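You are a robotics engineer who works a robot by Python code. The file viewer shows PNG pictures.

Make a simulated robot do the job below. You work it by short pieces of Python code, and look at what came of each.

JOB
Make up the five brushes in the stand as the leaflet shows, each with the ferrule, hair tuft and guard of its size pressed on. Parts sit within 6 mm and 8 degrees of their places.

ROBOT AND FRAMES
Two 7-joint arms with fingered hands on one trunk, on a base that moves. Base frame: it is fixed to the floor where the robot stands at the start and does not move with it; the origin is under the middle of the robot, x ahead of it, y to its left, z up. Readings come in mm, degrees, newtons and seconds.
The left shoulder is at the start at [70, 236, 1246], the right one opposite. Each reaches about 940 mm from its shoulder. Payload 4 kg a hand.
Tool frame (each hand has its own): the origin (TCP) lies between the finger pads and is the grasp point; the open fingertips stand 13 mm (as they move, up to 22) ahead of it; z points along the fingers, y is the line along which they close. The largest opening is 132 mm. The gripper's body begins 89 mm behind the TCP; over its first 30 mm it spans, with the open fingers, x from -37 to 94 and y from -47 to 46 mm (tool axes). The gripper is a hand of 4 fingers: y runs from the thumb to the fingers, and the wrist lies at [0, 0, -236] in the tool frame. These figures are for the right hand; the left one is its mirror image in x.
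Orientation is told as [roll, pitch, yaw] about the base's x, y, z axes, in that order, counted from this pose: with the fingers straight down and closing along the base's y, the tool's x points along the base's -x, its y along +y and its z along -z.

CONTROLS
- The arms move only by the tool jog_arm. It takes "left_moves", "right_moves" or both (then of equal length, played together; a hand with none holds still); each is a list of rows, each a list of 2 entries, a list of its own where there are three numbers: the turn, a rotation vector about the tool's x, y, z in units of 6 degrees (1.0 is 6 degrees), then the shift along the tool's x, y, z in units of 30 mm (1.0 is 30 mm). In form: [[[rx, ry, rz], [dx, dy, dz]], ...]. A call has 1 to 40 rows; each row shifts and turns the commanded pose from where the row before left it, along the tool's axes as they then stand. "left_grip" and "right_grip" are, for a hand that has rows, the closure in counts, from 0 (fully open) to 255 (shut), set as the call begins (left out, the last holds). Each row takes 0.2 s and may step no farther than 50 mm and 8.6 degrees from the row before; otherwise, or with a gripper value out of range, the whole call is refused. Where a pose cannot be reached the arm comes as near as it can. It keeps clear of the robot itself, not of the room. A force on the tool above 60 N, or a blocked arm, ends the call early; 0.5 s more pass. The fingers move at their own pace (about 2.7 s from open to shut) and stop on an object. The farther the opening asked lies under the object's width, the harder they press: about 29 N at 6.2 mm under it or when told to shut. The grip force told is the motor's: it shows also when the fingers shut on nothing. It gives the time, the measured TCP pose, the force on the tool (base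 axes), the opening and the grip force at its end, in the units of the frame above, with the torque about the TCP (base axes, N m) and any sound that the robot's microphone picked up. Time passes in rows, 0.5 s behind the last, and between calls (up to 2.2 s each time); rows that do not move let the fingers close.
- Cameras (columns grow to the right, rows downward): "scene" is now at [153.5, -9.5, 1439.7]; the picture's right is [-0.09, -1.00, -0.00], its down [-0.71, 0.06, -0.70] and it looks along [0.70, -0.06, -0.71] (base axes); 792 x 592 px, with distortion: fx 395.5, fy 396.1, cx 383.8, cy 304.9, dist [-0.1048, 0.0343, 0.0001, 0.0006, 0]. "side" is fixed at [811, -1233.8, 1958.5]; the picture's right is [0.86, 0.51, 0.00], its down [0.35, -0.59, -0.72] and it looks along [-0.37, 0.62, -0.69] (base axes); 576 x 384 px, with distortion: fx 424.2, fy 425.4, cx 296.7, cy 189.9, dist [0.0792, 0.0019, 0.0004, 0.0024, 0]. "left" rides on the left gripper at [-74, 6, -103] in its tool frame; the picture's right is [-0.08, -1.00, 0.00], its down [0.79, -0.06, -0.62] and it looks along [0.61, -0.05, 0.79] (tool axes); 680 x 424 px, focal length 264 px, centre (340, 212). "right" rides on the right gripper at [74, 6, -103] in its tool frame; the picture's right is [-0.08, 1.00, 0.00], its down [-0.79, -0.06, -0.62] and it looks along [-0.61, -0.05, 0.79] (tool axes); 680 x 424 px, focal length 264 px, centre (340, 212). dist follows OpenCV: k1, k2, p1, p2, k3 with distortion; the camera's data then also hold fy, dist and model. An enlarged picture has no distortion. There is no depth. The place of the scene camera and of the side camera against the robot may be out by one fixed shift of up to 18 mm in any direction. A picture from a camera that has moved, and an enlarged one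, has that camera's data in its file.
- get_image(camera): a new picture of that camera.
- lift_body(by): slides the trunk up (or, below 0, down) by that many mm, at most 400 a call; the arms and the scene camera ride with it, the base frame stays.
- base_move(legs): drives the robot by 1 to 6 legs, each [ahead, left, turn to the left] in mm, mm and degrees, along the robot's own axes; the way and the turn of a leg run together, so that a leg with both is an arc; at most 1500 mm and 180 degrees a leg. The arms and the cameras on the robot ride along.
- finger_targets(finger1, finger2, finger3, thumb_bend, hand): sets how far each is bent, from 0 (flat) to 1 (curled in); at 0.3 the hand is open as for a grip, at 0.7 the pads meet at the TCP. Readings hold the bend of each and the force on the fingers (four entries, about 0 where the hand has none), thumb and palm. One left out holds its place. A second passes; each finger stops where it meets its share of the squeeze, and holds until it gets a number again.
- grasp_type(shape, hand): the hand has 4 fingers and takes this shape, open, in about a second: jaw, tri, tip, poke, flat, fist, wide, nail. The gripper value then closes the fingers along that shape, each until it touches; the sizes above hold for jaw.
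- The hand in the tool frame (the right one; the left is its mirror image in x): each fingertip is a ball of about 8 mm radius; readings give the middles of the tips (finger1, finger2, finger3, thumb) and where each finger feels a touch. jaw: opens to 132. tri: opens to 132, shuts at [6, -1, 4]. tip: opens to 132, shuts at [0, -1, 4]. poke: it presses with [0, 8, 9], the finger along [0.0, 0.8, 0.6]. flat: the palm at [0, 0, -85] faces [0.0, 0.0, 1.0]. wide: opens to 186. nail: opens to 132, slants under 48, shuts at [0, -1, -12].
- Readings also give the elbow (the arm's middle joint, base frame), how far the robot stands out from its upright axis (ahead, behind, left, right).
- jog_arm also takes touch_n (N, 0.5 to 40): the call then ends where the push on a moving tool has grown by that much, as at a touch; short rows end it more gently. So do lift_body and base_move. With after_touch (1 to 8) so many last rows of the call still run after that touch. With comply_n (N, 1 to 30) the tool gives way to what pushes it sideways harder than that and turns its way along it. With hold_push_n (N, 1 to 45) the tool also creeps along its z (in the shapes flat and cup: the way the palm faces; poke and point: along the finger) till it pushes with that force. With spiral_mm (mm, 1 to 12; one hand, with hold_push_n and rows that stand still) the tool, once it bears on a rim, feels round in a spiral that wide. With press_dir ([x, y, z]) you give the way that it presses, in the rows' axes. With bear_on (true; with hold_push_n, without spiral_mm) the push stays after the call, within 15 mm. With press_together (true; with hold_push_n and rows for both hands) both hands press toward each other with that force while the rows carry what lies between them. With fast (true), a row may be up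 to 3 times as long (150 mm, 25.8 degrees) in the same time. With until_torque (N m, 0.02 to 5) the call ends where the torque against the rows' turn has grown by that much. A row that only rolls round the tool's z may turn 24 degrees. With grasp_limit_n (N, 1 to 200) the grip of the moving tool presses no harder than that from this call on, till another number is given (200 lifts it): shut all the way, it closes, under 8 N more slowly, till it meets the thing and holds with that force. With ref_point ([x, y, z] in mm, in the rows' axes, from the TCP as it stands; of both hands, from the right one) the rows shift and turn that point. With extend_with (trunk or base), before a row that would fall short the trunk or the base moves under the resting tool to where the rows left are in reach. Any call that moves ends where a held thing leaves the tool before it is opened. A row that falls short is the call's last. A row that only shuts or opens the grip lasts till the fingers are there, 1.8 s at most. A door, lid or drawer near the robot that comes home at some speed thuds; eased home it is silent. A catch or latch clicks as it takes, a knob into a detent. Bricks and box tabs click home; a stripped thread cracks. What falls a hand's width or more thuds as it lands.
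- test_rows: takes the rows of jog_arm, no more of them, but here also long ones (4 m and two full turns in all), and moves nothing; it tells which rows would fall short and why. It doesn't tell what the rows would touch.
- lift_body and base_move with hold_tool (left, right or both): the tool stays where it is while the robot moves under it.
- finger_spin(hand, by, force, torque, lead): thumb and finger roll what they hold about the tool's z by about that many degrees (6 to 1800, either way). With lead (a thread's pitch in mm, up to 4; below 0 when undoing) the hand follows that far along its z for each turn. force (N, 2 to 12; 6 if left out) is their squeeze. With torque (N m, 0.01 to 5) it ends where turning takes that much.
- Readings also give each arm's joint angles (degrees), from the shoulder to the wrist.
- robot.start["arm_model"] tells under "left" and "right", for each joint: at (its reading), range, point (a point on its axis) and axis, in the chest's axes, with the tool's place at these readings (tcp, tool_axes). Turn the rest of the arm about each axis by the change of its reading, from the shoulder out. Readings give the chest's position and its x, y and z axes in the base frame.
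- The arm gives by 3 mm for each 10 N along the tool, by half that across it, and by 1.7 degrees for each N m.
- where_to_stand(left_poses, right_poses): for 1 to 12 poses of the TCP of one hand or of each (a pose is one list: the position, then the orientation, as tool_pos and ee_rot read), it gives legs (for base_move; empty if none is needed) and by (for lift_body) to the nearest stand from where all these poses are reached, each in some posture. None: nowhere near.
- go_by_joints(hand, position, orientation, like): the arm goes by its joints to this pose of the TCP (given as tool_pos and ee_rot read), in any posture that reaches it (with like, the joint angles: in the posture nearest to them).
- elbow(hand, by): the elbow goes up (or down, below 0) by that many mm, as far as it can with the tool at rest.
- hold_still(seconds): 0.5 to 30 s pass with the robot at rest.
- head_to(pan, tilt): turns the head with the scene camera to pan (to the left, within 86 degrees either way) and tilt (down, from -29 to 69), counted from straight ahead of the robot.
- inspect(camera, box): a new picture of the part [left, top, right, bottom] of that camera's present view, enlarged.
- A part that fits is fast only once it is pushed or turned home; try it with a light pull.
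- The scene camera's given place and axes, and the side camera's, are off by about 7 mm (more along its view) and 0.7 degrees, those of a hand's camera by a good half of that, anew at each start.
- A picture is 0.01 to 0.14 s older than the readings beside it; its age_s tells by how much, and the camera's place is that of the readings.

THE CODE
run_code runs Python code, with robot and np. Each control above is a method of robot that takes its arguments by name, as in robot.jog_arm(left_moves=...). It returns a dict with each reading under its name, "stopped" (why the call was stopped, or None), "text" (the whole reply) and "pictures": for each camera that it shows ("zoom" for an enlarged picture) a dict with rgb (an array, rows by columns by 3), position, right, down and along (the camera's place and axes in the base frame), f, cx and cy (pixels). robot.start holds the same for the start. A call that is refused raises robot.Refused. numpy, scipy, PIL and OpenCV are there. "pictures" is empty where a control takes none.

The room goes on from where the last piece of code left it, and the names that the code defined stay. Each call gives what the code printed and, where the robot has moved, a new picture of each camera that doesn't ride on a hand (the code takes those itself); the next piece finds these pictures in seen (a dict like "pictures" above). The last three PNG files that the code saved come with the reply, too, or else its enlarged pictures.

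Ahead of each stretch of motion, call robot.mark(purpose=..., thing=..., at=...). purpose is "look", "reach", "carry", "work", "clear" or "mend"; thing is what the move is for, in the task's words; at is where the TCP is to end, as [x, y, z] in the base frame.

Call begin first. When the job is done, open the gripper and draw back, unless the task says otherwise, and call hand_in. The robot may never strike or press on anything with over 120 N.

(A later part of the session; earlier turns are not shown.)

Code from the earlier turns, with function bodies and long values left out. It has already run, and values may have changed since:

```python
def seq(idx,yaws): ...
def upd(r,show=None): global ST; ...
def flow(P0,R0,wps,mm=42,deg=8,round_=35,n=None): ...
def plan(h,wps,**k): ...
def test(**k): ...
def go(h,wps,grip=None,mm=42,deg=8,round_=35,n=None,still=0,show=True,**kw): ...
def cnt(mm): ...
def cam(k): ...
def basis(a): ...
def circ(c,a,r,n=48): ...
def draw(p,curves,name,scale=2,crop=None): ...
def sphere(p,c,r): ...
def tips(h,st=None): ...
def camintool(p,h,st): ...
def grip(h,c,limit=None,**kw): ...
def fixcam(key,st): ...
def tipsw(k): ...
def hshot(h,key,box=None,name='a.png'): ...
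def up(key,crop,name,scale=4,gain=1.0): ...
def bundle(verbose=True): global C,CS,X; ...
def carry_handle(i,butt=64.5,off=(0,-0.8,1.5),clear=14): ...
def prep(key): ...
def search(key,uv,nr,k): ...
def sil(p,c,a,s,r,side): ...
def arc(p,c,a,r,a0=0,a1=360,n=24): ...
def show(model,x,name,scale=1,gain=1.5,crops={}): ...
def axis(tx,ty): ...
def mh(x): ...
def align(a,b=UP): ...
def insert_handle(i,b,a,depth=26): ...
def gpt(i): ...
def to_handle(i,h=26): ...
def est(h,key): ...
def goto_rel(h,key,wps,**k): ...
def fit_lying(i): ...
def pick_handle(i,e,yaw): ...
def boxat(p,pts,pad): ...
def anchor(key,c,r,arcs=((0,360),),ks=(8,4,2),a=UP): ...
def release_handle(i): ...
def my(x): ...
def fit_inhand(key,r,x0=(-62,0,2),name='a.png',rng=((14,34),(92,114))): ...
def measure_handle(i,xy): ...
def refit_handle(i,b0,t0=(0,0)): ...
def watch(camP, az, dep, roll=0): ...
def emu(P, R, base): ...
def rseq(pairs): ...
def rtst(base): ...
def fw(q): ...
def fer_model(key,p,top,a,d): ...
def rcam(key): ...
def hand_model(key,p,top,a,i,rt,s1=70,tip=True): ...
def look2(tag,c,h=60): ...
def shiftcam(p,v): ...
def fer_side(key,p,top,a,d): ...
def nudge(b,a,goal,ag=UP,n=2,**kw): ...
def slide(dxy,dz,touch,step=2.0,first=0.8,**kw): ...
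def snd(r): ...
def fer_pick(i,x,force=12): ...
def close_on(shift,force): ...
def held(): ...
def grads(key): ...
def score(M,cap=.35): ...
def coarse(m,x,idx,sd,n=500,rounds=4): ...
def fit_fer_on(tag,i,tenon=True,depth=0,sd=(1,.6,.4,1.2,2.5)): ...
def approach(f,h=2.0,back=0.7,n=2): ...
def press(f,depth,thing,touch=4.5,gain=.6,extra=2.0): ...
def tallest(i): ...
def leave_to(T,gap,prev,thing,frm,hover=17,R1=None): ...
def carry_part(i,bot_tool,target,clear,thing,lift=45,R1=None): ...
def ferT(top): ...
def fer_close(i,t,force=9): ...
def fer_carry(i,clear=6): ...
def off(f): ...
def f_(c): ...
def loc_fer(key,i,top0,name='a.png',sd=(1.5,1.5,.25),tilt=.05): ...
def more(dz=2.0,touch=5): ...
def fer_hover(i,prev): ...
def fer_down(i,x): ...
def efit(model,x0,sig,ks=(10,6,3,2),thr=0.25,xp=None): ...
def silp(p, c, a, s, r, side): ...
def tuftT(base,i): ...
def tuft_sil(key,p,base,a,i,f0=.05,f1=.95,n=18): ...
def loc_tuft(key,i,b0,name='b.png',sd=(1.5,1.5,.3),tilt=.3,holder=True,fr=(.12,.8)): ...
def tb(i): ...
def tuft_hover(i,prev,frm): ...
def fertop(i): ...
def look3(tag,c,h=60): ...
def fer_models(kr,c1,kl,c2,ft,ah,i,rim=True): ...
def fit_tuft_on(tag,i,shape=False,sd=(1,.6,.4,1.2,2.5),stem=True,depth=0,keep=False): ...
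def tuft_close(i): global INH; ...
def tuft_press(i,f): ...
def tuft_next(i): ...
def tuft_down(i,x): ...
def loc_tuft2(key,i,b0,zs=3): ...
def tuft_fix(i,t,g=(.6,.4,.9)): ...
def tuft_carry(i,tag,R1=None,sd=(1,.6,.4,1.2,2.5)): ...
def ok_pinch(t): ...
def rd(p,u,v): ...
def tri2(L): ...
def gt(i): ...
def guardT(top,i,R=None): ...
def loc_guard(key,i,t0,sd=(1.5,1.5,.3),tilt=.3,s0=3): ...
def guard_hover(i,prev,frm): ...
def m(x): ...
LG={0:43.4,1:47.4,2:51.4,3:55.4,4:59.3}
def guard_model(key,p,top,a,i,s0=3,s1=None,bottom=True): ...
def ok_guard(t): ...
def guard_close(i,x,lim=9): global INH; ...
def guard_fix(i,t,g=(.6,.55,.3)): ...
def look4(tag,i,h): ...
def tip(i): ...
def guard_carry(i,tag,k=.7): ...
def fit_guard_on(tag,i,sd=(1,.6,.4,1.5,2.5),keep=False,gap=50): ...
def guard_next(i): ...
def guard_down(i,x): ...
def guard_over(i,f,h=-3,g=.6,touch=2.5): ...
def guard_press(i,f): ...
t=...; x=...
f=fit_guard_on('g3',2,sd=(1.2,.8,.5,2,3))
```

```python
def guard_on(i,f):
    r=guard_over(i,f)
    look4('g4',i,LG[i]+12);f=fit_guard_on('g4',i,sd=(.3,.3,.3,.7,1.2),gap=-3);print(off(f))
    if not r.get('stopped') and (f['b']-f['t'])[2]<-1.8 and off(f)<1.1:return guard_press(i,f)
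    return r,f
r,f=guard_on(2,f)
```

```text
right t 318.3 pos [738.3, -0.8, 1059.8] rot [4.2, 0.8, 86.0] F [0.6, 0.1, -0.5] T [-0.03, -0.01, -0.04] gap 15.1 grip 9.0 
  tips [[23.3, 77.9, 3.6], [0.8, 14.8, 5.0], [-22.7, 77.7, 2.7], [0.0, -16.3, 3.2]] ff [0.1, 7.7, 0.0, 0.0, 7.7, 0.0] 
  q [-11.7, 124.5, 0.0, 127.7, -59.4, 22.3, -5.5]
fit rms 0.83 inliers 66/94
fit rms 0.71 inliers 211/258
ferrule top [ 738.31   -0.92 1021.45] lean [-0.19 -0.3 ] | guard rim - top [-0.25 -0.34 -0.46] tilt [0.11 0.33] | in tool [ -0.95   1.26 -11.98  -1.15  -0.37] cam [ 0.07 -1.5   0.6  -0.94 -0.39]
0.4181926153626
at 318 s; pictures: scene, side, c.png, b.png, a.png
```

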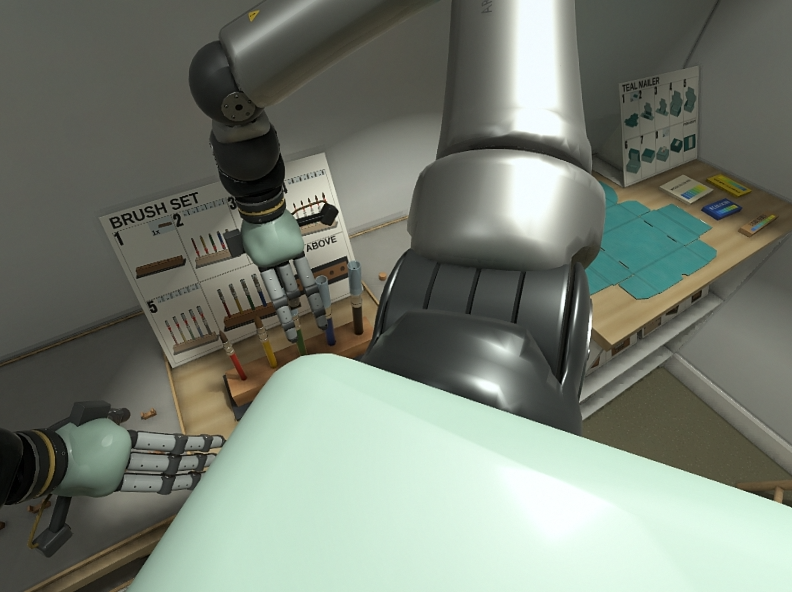

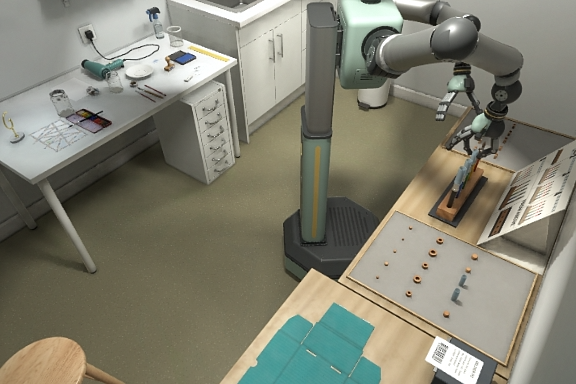

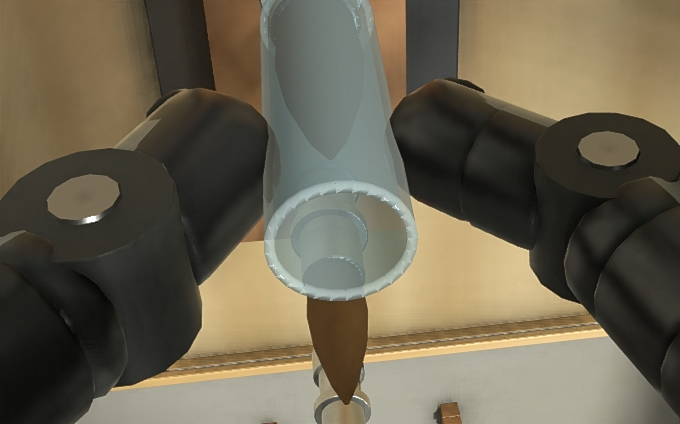

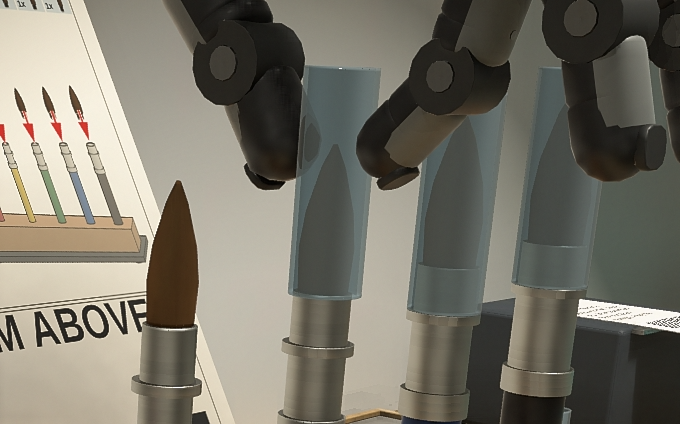

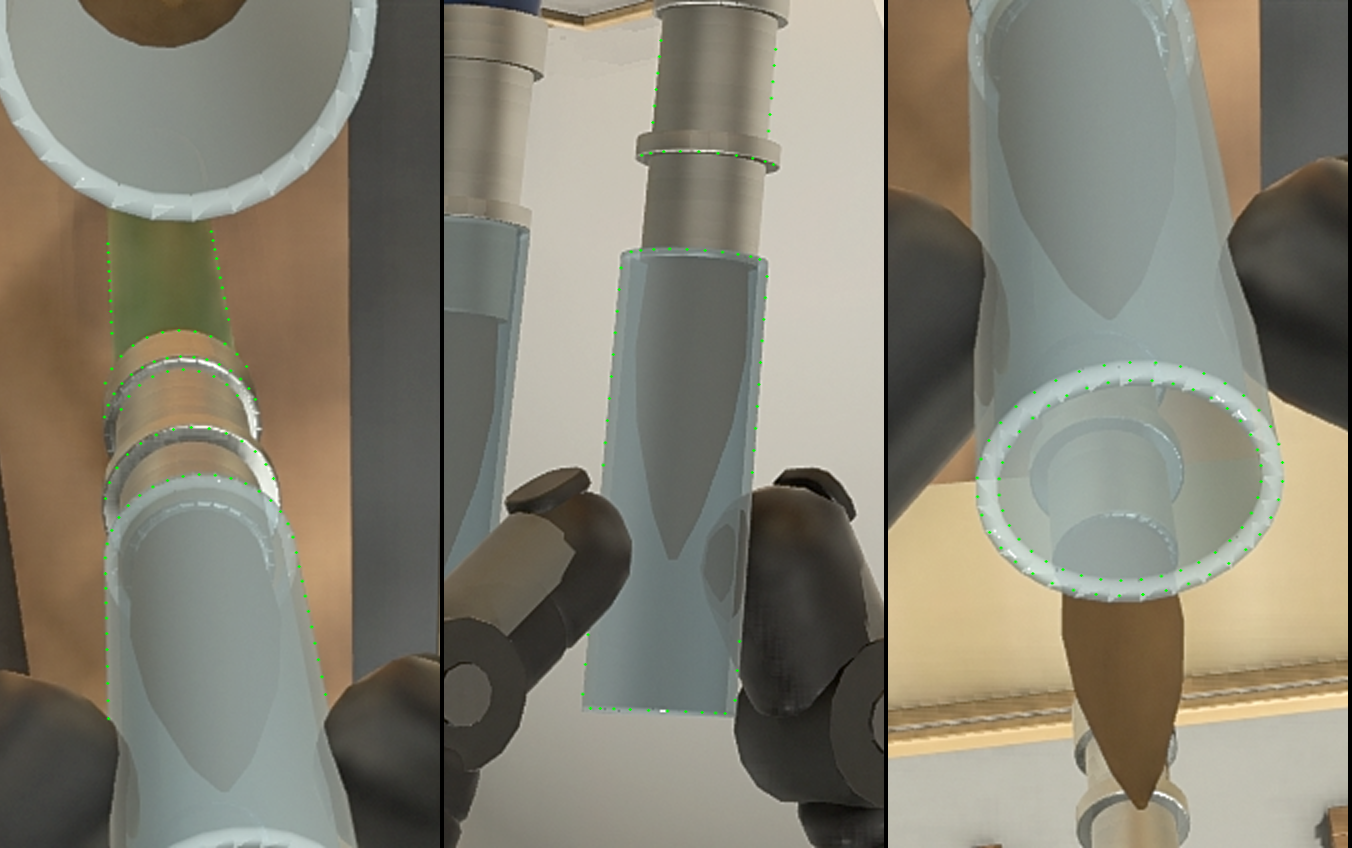

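```python
r,f=guard_press(2,f)
```

```text
STOPPED stopped in row 8 (right hand): the force on the tool changed by as much as was asked; the commanded pose now lies on the row's line, as far along as the tool got
right t 320.7 pos [738.6, -1.7, 1048.5] rot [4.2, 0.7, 85.9] F [0.2, 0.9, 2.5] T [0.01, -0.03, -0.01] gap 15.2 grip 8.9 
  tips [[23.3, 77.9, 3.6], [0.4, 14.9, 4.1], [-22.7, 77.7, 2.7], [0.0, -16.3, 3.2]] ff [0.1, 8.8, 0.1, 0.0, 8.8, 0.0] 
  q [-13.4, 123.7, -0.2, 127.6, -58.6, 20.5, -5.6]
went [  0.3  -0.9 -11.3] [None, [0.1, 8.8, 4.3], None, [-0.6, -8.7, 3.8]] ['heard: snap']
fit rms 0.63 inliers 47/60
fit rms 0.63 inliers 191/224
ferrule top [ 738.45   -0.87 1021.43] lean [-0.12 -0.28] | guard rim - top [  0.06  -0.22 -11.06] tilt [-0.13 -0.51] | in tool [ -0.8    1.28 -12.5   -1.37  -1.16] cam [-0.05 -1.43  1.03 -0.5  -0.23]
at 321 s; pictures: scene, side, c.png, b.png, a.png
```

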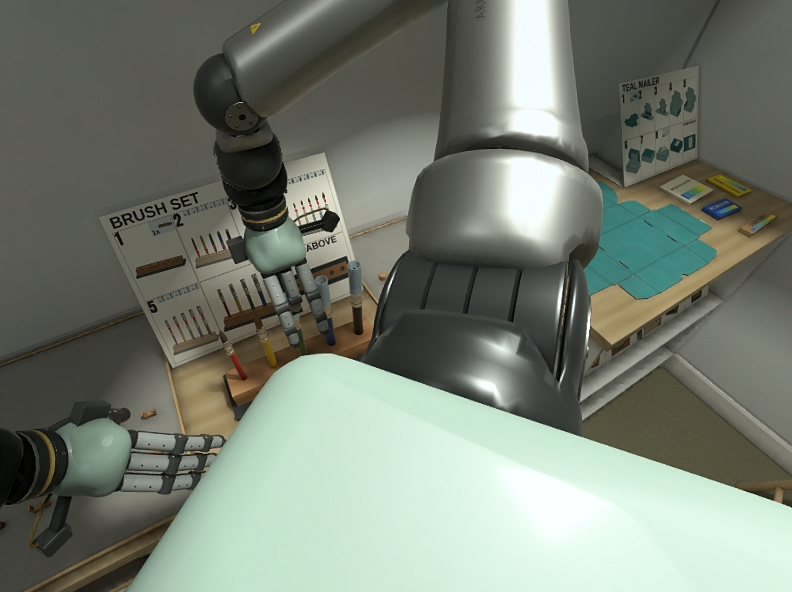

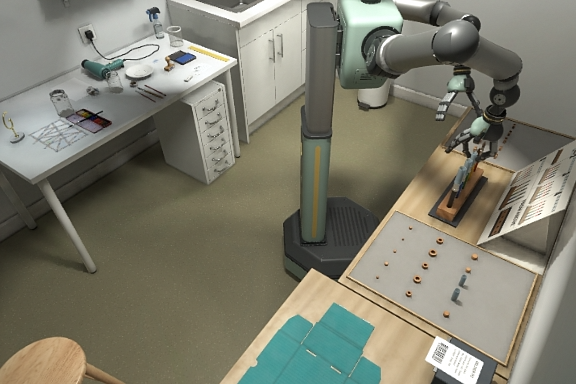

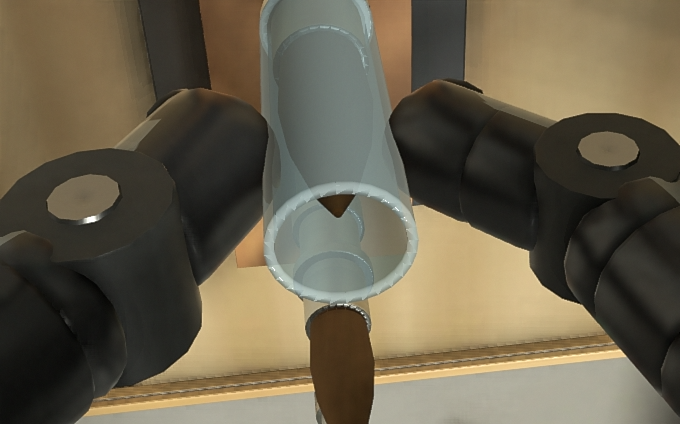

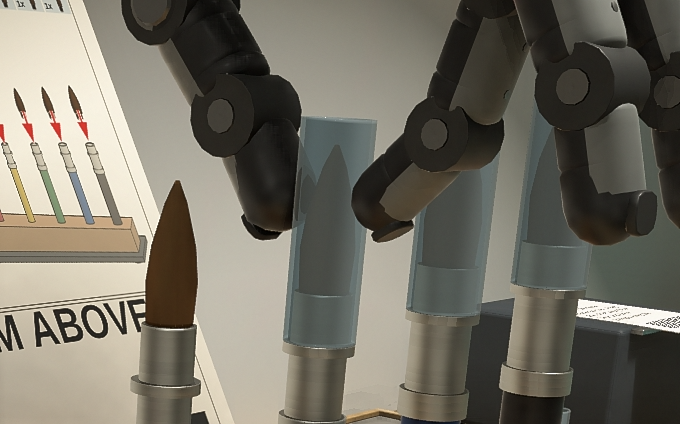

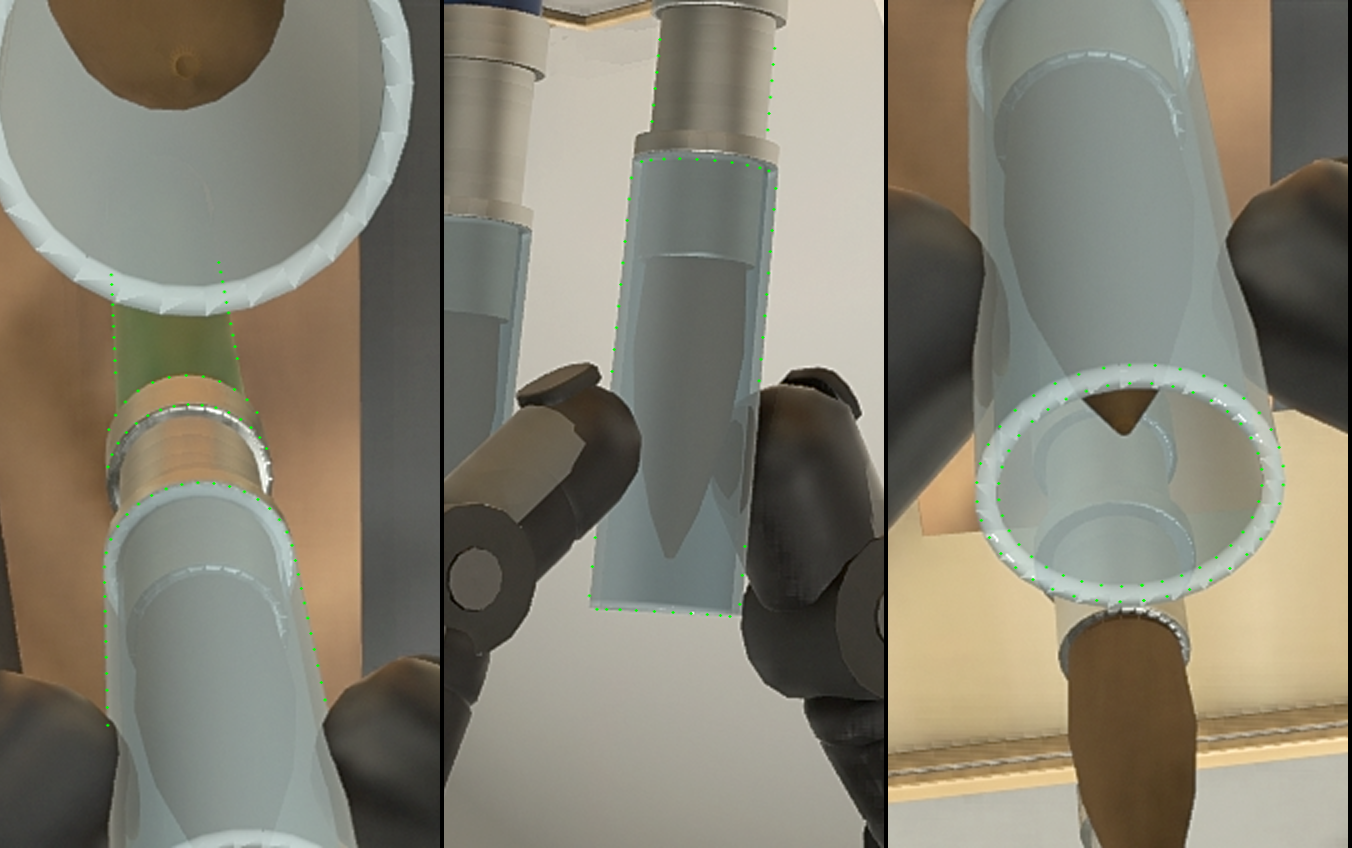

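```python
x,t=guard_next(1)
```

```text
right t 326.4 pos [843.4, -429.3, 917.2] rot [3.0, 0.0, 86.1] F [-0.4, -0.2, 1.1] T [-0.01, -0.03, -0.01] gap 35.7 grip 0.0 
  tips [[22.7, 100.4, -9.9], [0.4, 26.3, 6.1], [-22.8, 101.8, -11.7], [-0.4, -27.4, 2.9]] ff [0.1, 0.0, 0.0, 0.0, 0.0, 0.1] 
  q [-16.2, 101.1, -39.0, 55.3, -48.4, 38.6, -75.1]
fit rms 0.57 inliers 117/126
rg0_a top [ 842.67 -429.35  913.19   -0.24    0.11] pinch point in tool [ 1.49 -0.14 19.99]
at 326 s; pictures: scene, side, a.png, b.png
```

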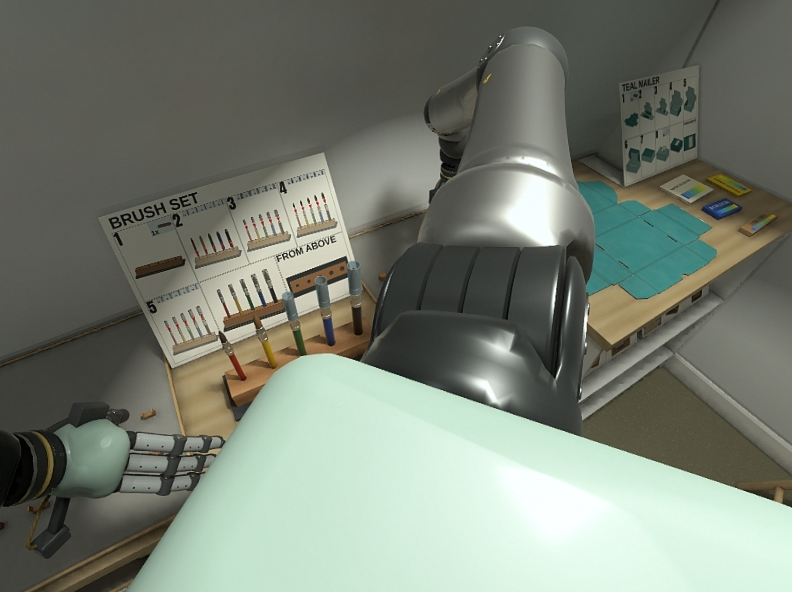

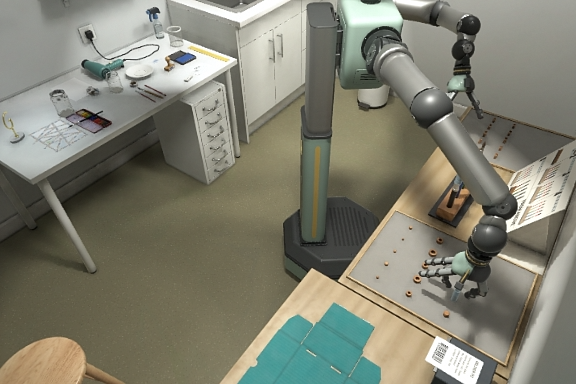

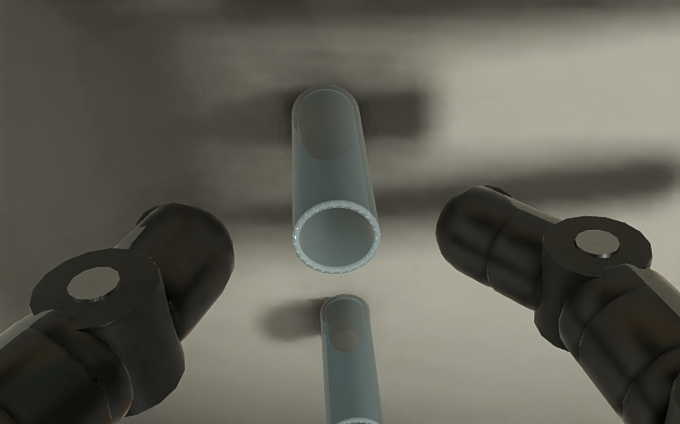

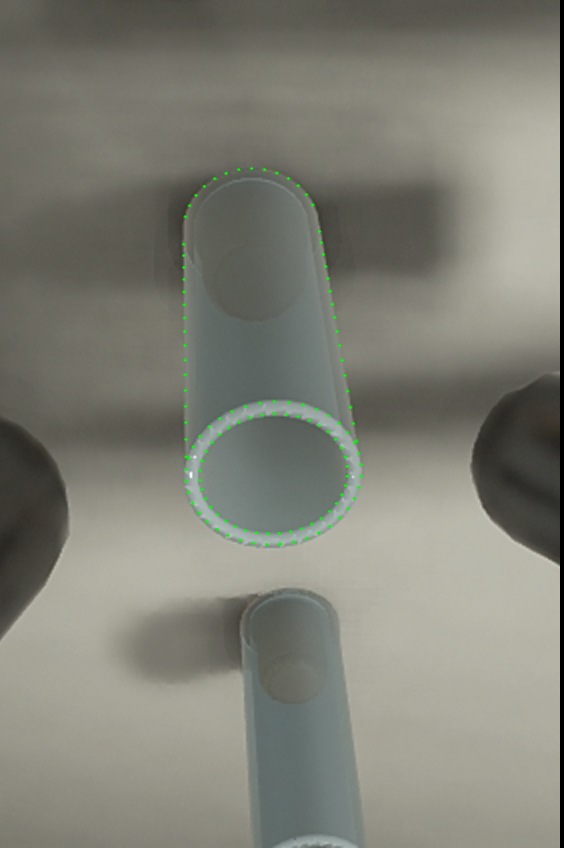

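```python
x2=x.copy();x2[1]+=.9
x,t=guard_down(1,x2)
if ok_guard(t):x,t=guard_close(1,x)
```

```text
[ -1.46  -0.77 -15.55]
right t 328.4 pos [844.0, -428.8, 899.7] rot [3.0, 0.0, 86.1] F [0.5, -0.4, -0.1] T [-0.05, 0.02, 0.02] gap 31.2 grip 0.1 
  tips [[22.6, 98.6, -9.2], [0.1, 23.5, 4.8], [-23.3, 98.1, -9.6], [0.0, -25.7, 2.6]] ff [0.0, 0.0, 0.0, 0.0, 0.0, 0.0] 
  q [-22.8, 99.4, -33.2, 53.8, -47.2, 38.2, -74.8]
fit rms 0.59 inliers 110/126
rg1_a top [ 843.01 -430.9   913.04   -0.18   -0.03] pinch point in tool [1.97 0.96 2.49]
at 328 s; pictures: scene, side, a.png, b.png
```

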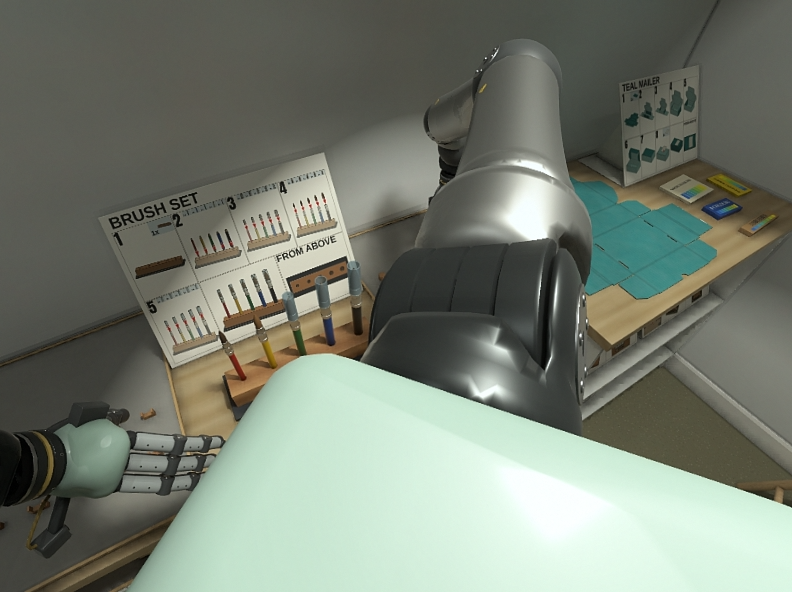

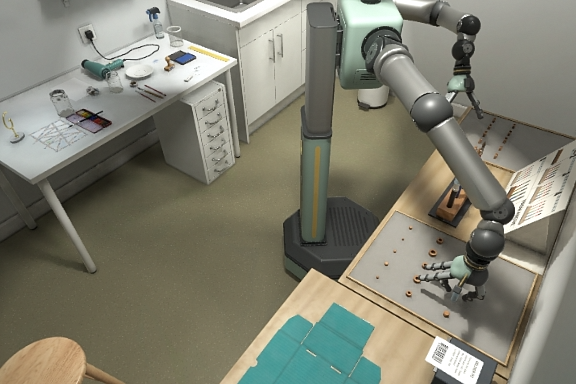

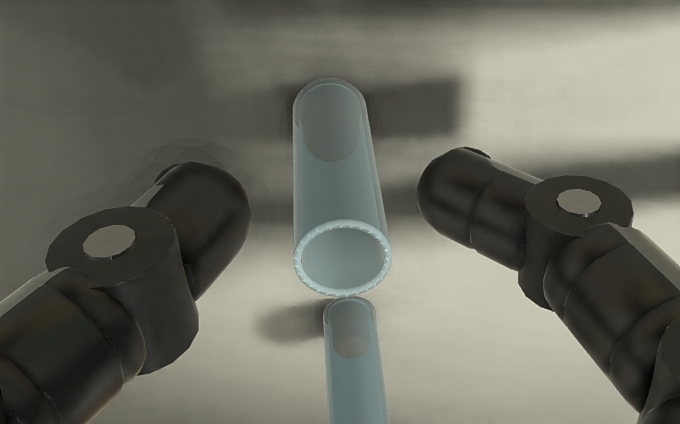

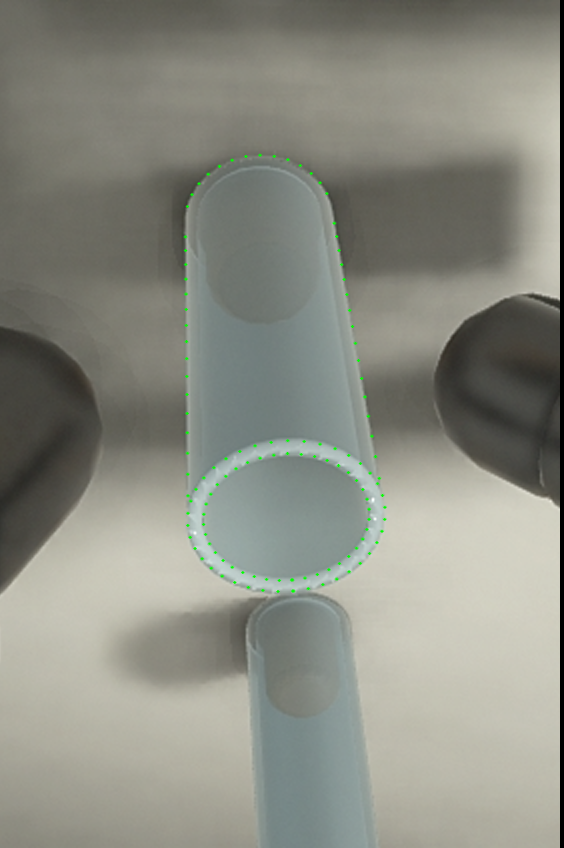

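```python
x,t=guard_fix(1,t,g=(.7,.55,0))
if ok_guard(t):x,t=guard_close(1,x)
```

```text
right t 329.1 pos [842.5, -431.3, 901.2] rot [3.0, 0.0, 86.1] F [0.1, -0.8, 0.2] T [-0.02, 0.03, 0.02] gap 27.4 grip 0.1 
  tips [[22.9, 100.9, -10.9], [0.4, 18.9, 3.6], [-23.0, 98.2, -8.2], [-0.4, -22.6, 3.2]] ff [0.0, 0.1, 0.1, 0.1, 0.1, 0.0] 
  q [-22.3, 99.4, -33.8, 53.6, -47.1, 38.3, -75.0]
fit rms 0.57 inliers 114/126
rg1_a top [ 842.26 -430.59  912.99   -0.3     0.11] pinch point in tool [-0.27 -0.01  2.88]
right t 330.2 pos [842.6, -431.2, 901.2] rot [3.0, 0.0, 86.1] F [-0.3, -0.2, 0.6] T [0.05, 0.0, 0.0] gap 12.4 grip 9.0 
  tips [[22.7, 99.0, -9.1], [0.2, 12.4, 5.2], [-23.1, 96.0, -6.9], [-0.5, -16.5, 3.6]] ff [0.0, 6.0, 0.1, 0.0, 6.1, 0.1] 
  q [-22.4, 99.4, -33.8, 53.6, -47.1, 38.3, -75.0]
[None, [1.6, 6.8, 5.4], None, [1.1, -8.8, 3.9]]
fit rms 0.62 inliers 109/126
rg2_a top [ 843.5  -430.97  913.56    0.47   -0.01] pinch point in tool [ 0.12 -0.94  2.26]
at 330 s; pictures: scene, side, a.png, b.png
```

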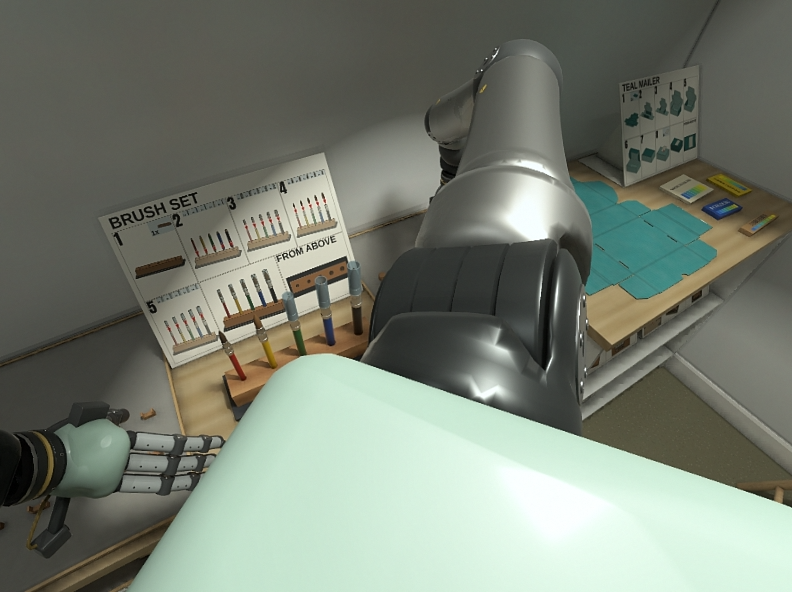

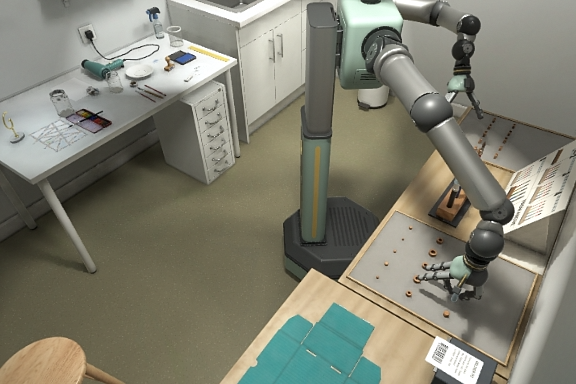

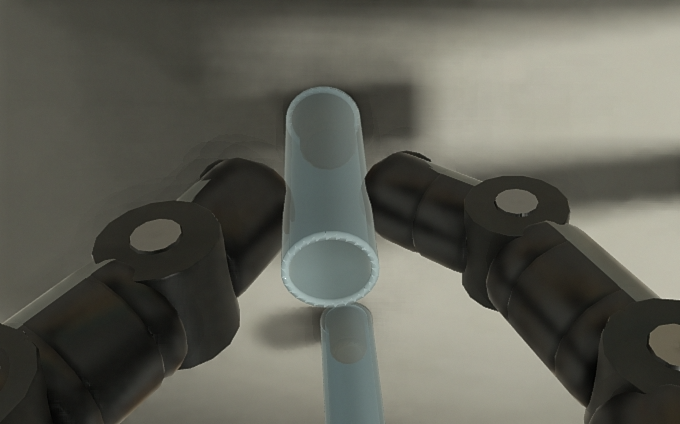

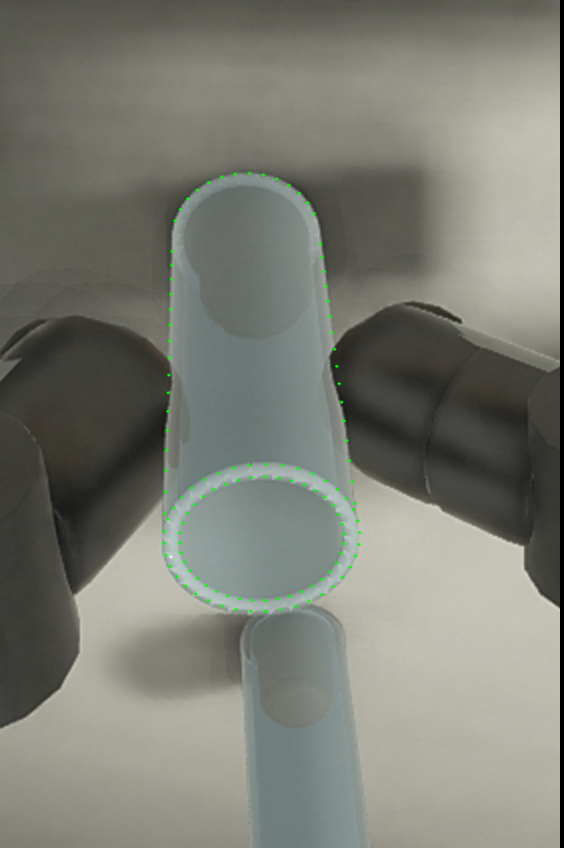

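```python
guard_carry(1,'g3');f=fit_guard_on('g3',1,sd=(1.2,.8,.5,2,3));print(off(f))
```

```text
right t 335.4 pos [742.1, 51.9, 1088.5] rot [2.6, -0.2, 86.1] F [-0.3, 0.5, -0.3] T [-0.01, 0.03, -0.01] gap 11.6 grip 3.6 
  tips [[22.4, 85.3, -0.9], [0.9, 13.2, 5.0], [-23.2, 85.5, -0.7], [-0.5, -16.5, 3.6]] ff [0.0, 3.7, 0.1, 0.0, 3.8, 0.0] 
  q [-17.2, 129.2, 11.3, 127.4, -58.2, 25.5, 2.2]
fit rms 0.79 inliers 134/172
fit rms 0.66 inliers 291/336
ferrule top [ 744.12   55.01 1018.46] lean [-0.09 -0.23] | guard rim - top [-0.8  -3.83 35.89] tilt [-0.84 -0.51] | in tool [ -0.01  -0.1  -13.29  -0.43  -0.29] cam [-0.5  -2.03 -0.06 -0.38 -0.3 ]
3.9168010791791303
at 335 s; pictures: scene, side, c.png, b.png, a.png
```

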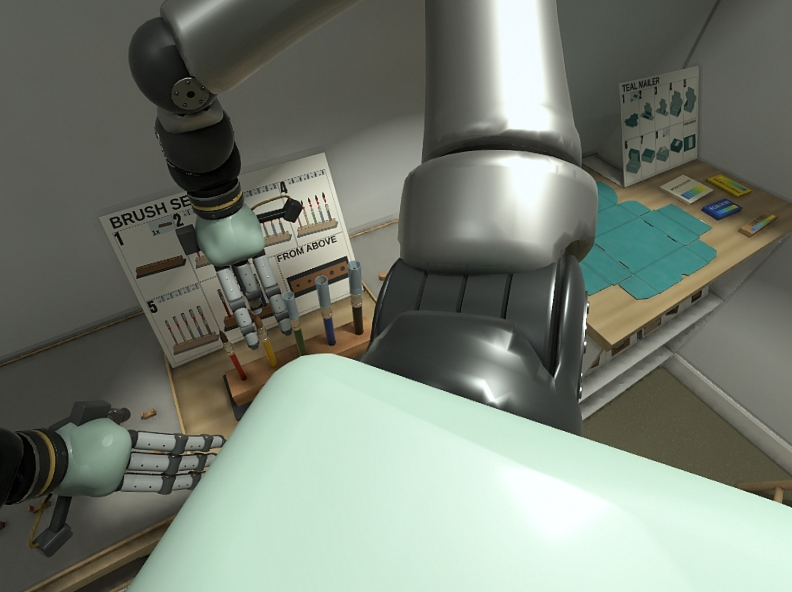

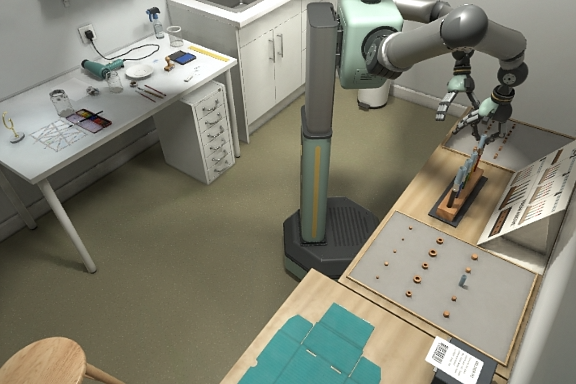

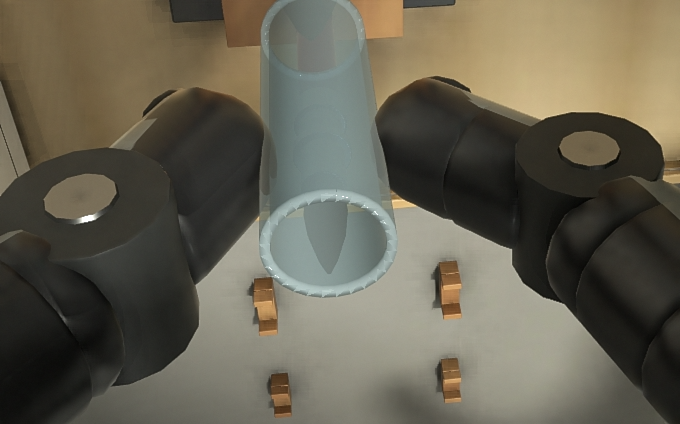

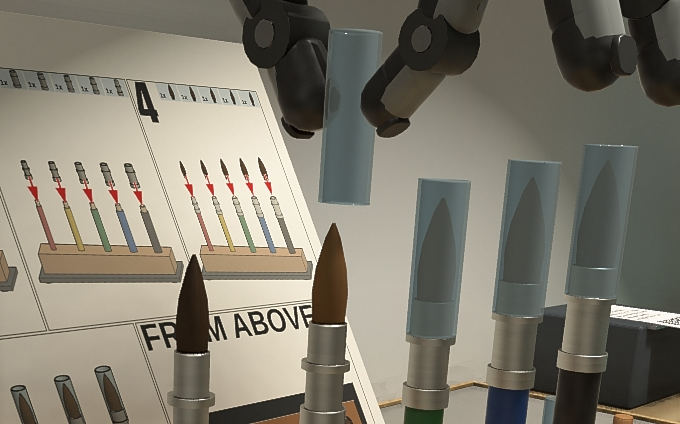

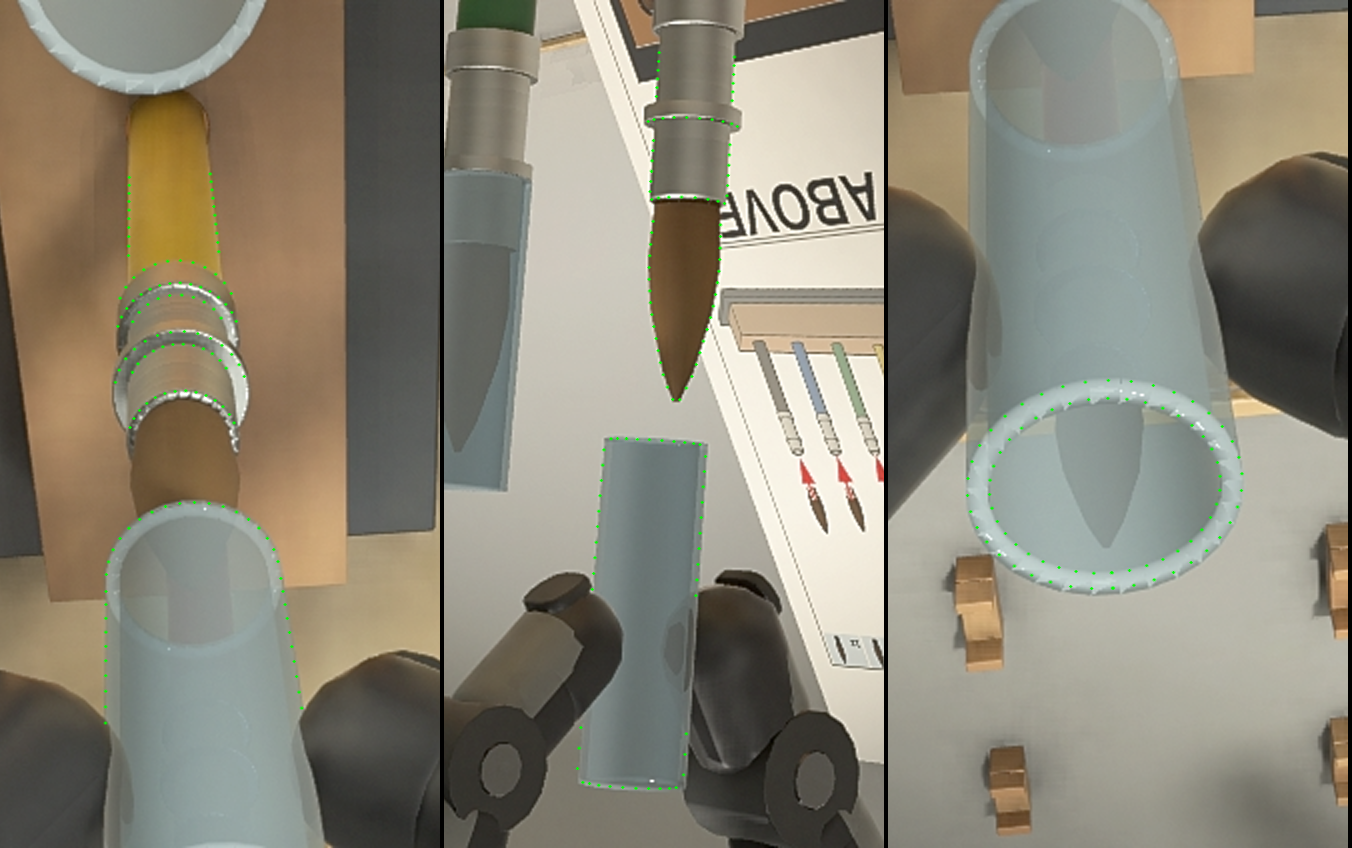

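```python
def guard_on(i,f):
    r=guard_over(i,f,h=-4)
    look4('g4',i,LG[i]+12);f=fit_guard_on('g4',i,sd=(.3,.3,.3,.7,1.2),gap=-3);print(off(f))
    dz=(f['b']-f['t'])[2]
    if not r.get('stopped') and ((dz<-1.8 and off(f)<1.1) or (dz<0 and off(f)<.5)):return guard_press(i,f)
    return r,f
r,f=guard_on(1,f)
```

```text
right t 338.4 pos [744.5, 55.0, 1046.4] rot [3.7, 0.5, 86.1] F [-0.5, 1.2, 0.7] T [0.01, 0.0, 0.04] gap 11.6 grip 4.1 
  tips [[22.4, 85.3, -0.9], [0.9, 13.2, 5.0], [-23.2, 85.5, -0.7], [-0.5, -16.5, 3.6]] ff [0.0, 3.7, 0.0, 0.0, 3.7, 0.0] 
  q [-25.4, 129.2, 12.0, 125.8, -54.5, 21.2, 2.7]
fit rms 0.68 inliers 81/94
fit rms 0.70 inliers 216/258
ferrule top [ 743.96   54.44 1018.39] lean [-0.16 -0.49] | guard rim - top [ 0.28  0.15 -4.82] tilt [0.38 0.07] | in tool [  0.15  -0.06 -13.45  -0.38  -0.39] cam [-0.25 -1.44  1.46 -0.79 -0.13]
0.31567928596502554
STOPPED stopped in row 6 (right hand): the force on the tool changed by as much as was asked; the commanded pose now lies on the row's line, as far along as the tool got
right t 340.4 pos [742.4, 58.5, 1039.7] rot [3.7, 0.4, 86.1] F [-0.5, 0.5, 2.1] T [-0.01, -0.01, 0.01] gap 12.4 grip 8.8 
  tips [[22.9, 78.2, 4.4], [0.0, 11.9, 5.3], [-23.5, 78.2, 2.8], [0.3, -16.2, 2.6]] ff [0.0, 8.2, 0.0, 0.1, 8.4, 0.0] 
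  q [-26.9, 129.3, 12.3, 126.0, -53.7, 20.0, 3.3]
went [-2.1  3.5 -6.7] [None, [0.8, 7.6, 3.7], None, [1.4, -9.5, 4.0]] ['heard: snap']
fit rms 0.75 inliers 49/60
fit rms 0.67 inliers 188/224
ferrule top [ 743.05   56.6  1018.38] lean [-0.58  0.48] | guard rim - top [  0.12  -0.05 -11.61] tilt [-0.59  0.24] | in tool [  0.42   0.66 -14.81  -1.28  -0.11] cam [ 0.13 -1.64  0.4  -0.35  0.36]
at 340 s; pictures: scene, side, c.png, b.png, a.png
```

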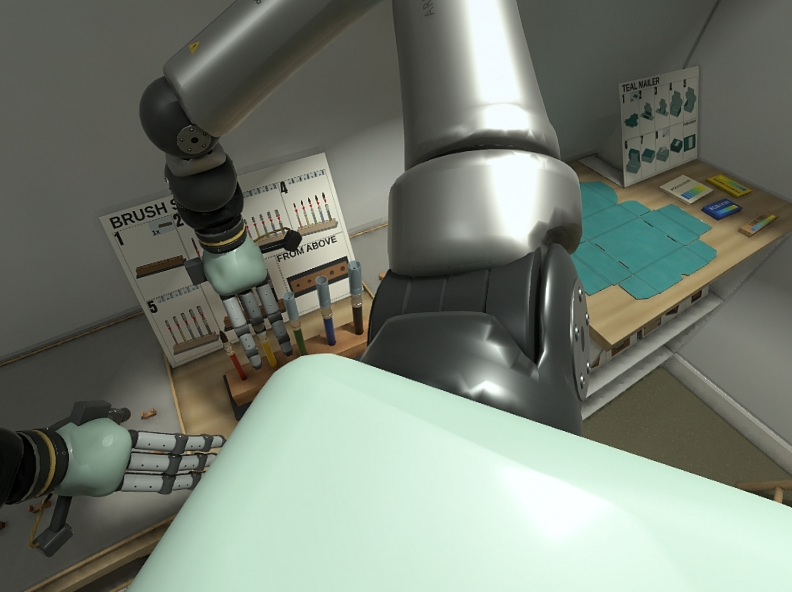

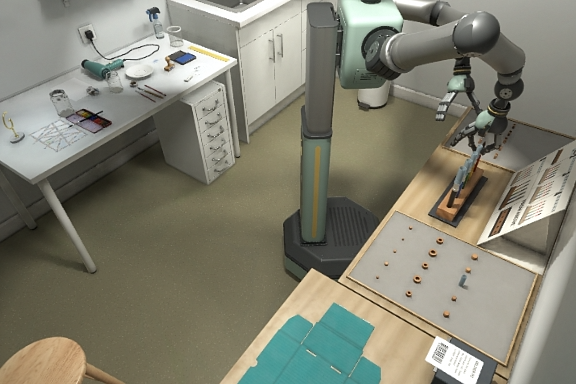

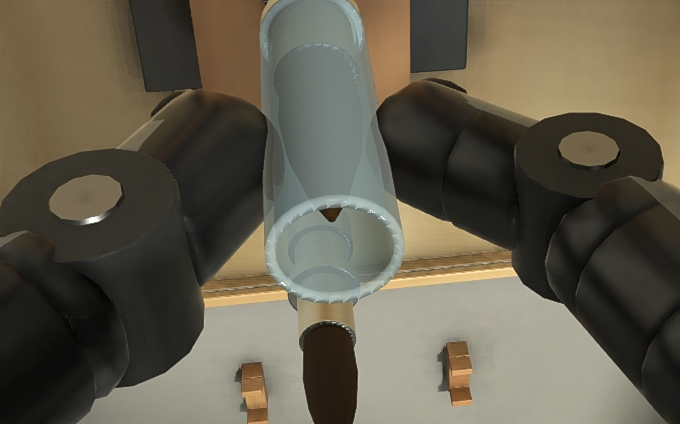

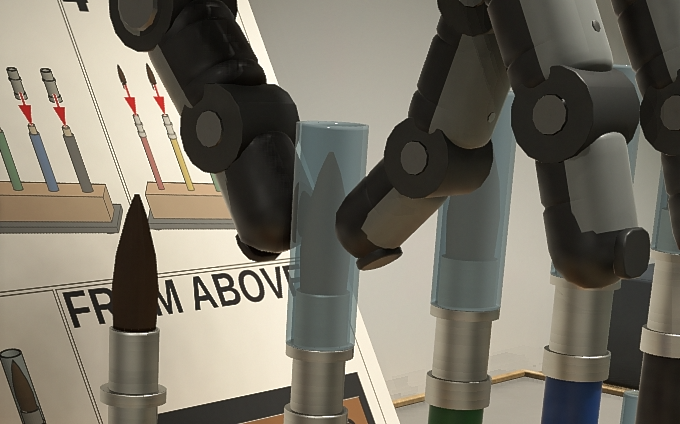

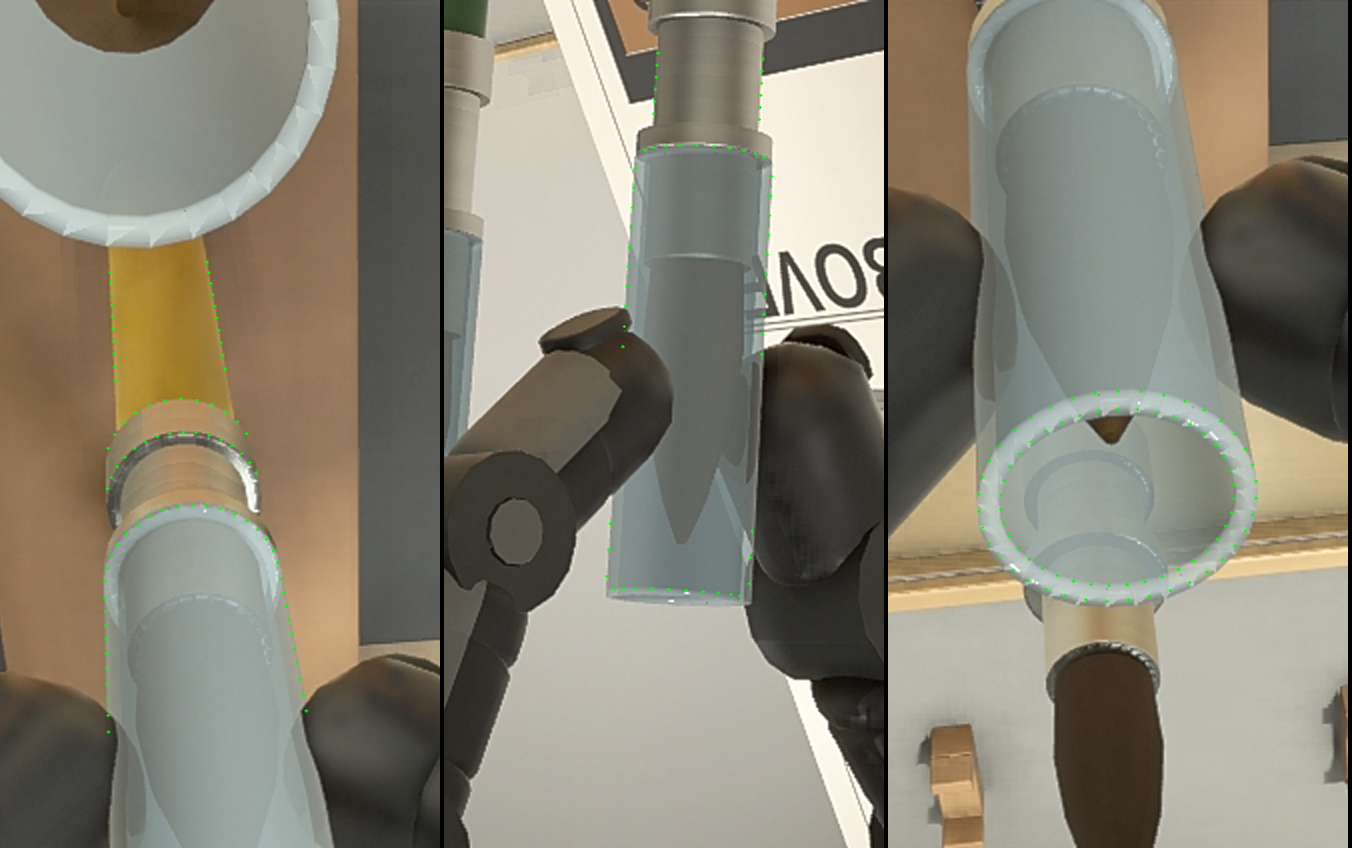

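```python
x,t=guard_next(0)
```

```text
right t 346.9 pos [846.6, -370.6, 912.7] rot [2.9, 0.0, 86.1] F [0.0, 0.6, -0.4] T [-0.02, 0.01, 0.0] gap 35.1 grip 0.1 
  tips [[23.6, 102.1, -11.8], [0.3, 25.8, 4.9], [-23.1, 103.4, -12.3], [-0.1, -27.0, 3.5]] ff [0.0, 0.0, 0.0, 0.1, 0.0, 0.0] 
  q [-5.9, 102.9, -42.4, 67.5, -50.7, 30.0, -69.0]
fit rms 0.42 inliers 122/126
rg0_a top [ 846.88 -370.36  908.85   -0.1     0.22] pinch point in tool [ 0.33 -0.63 18.58]
at 347 s; pictures: scene, side, a.png, b.png
```

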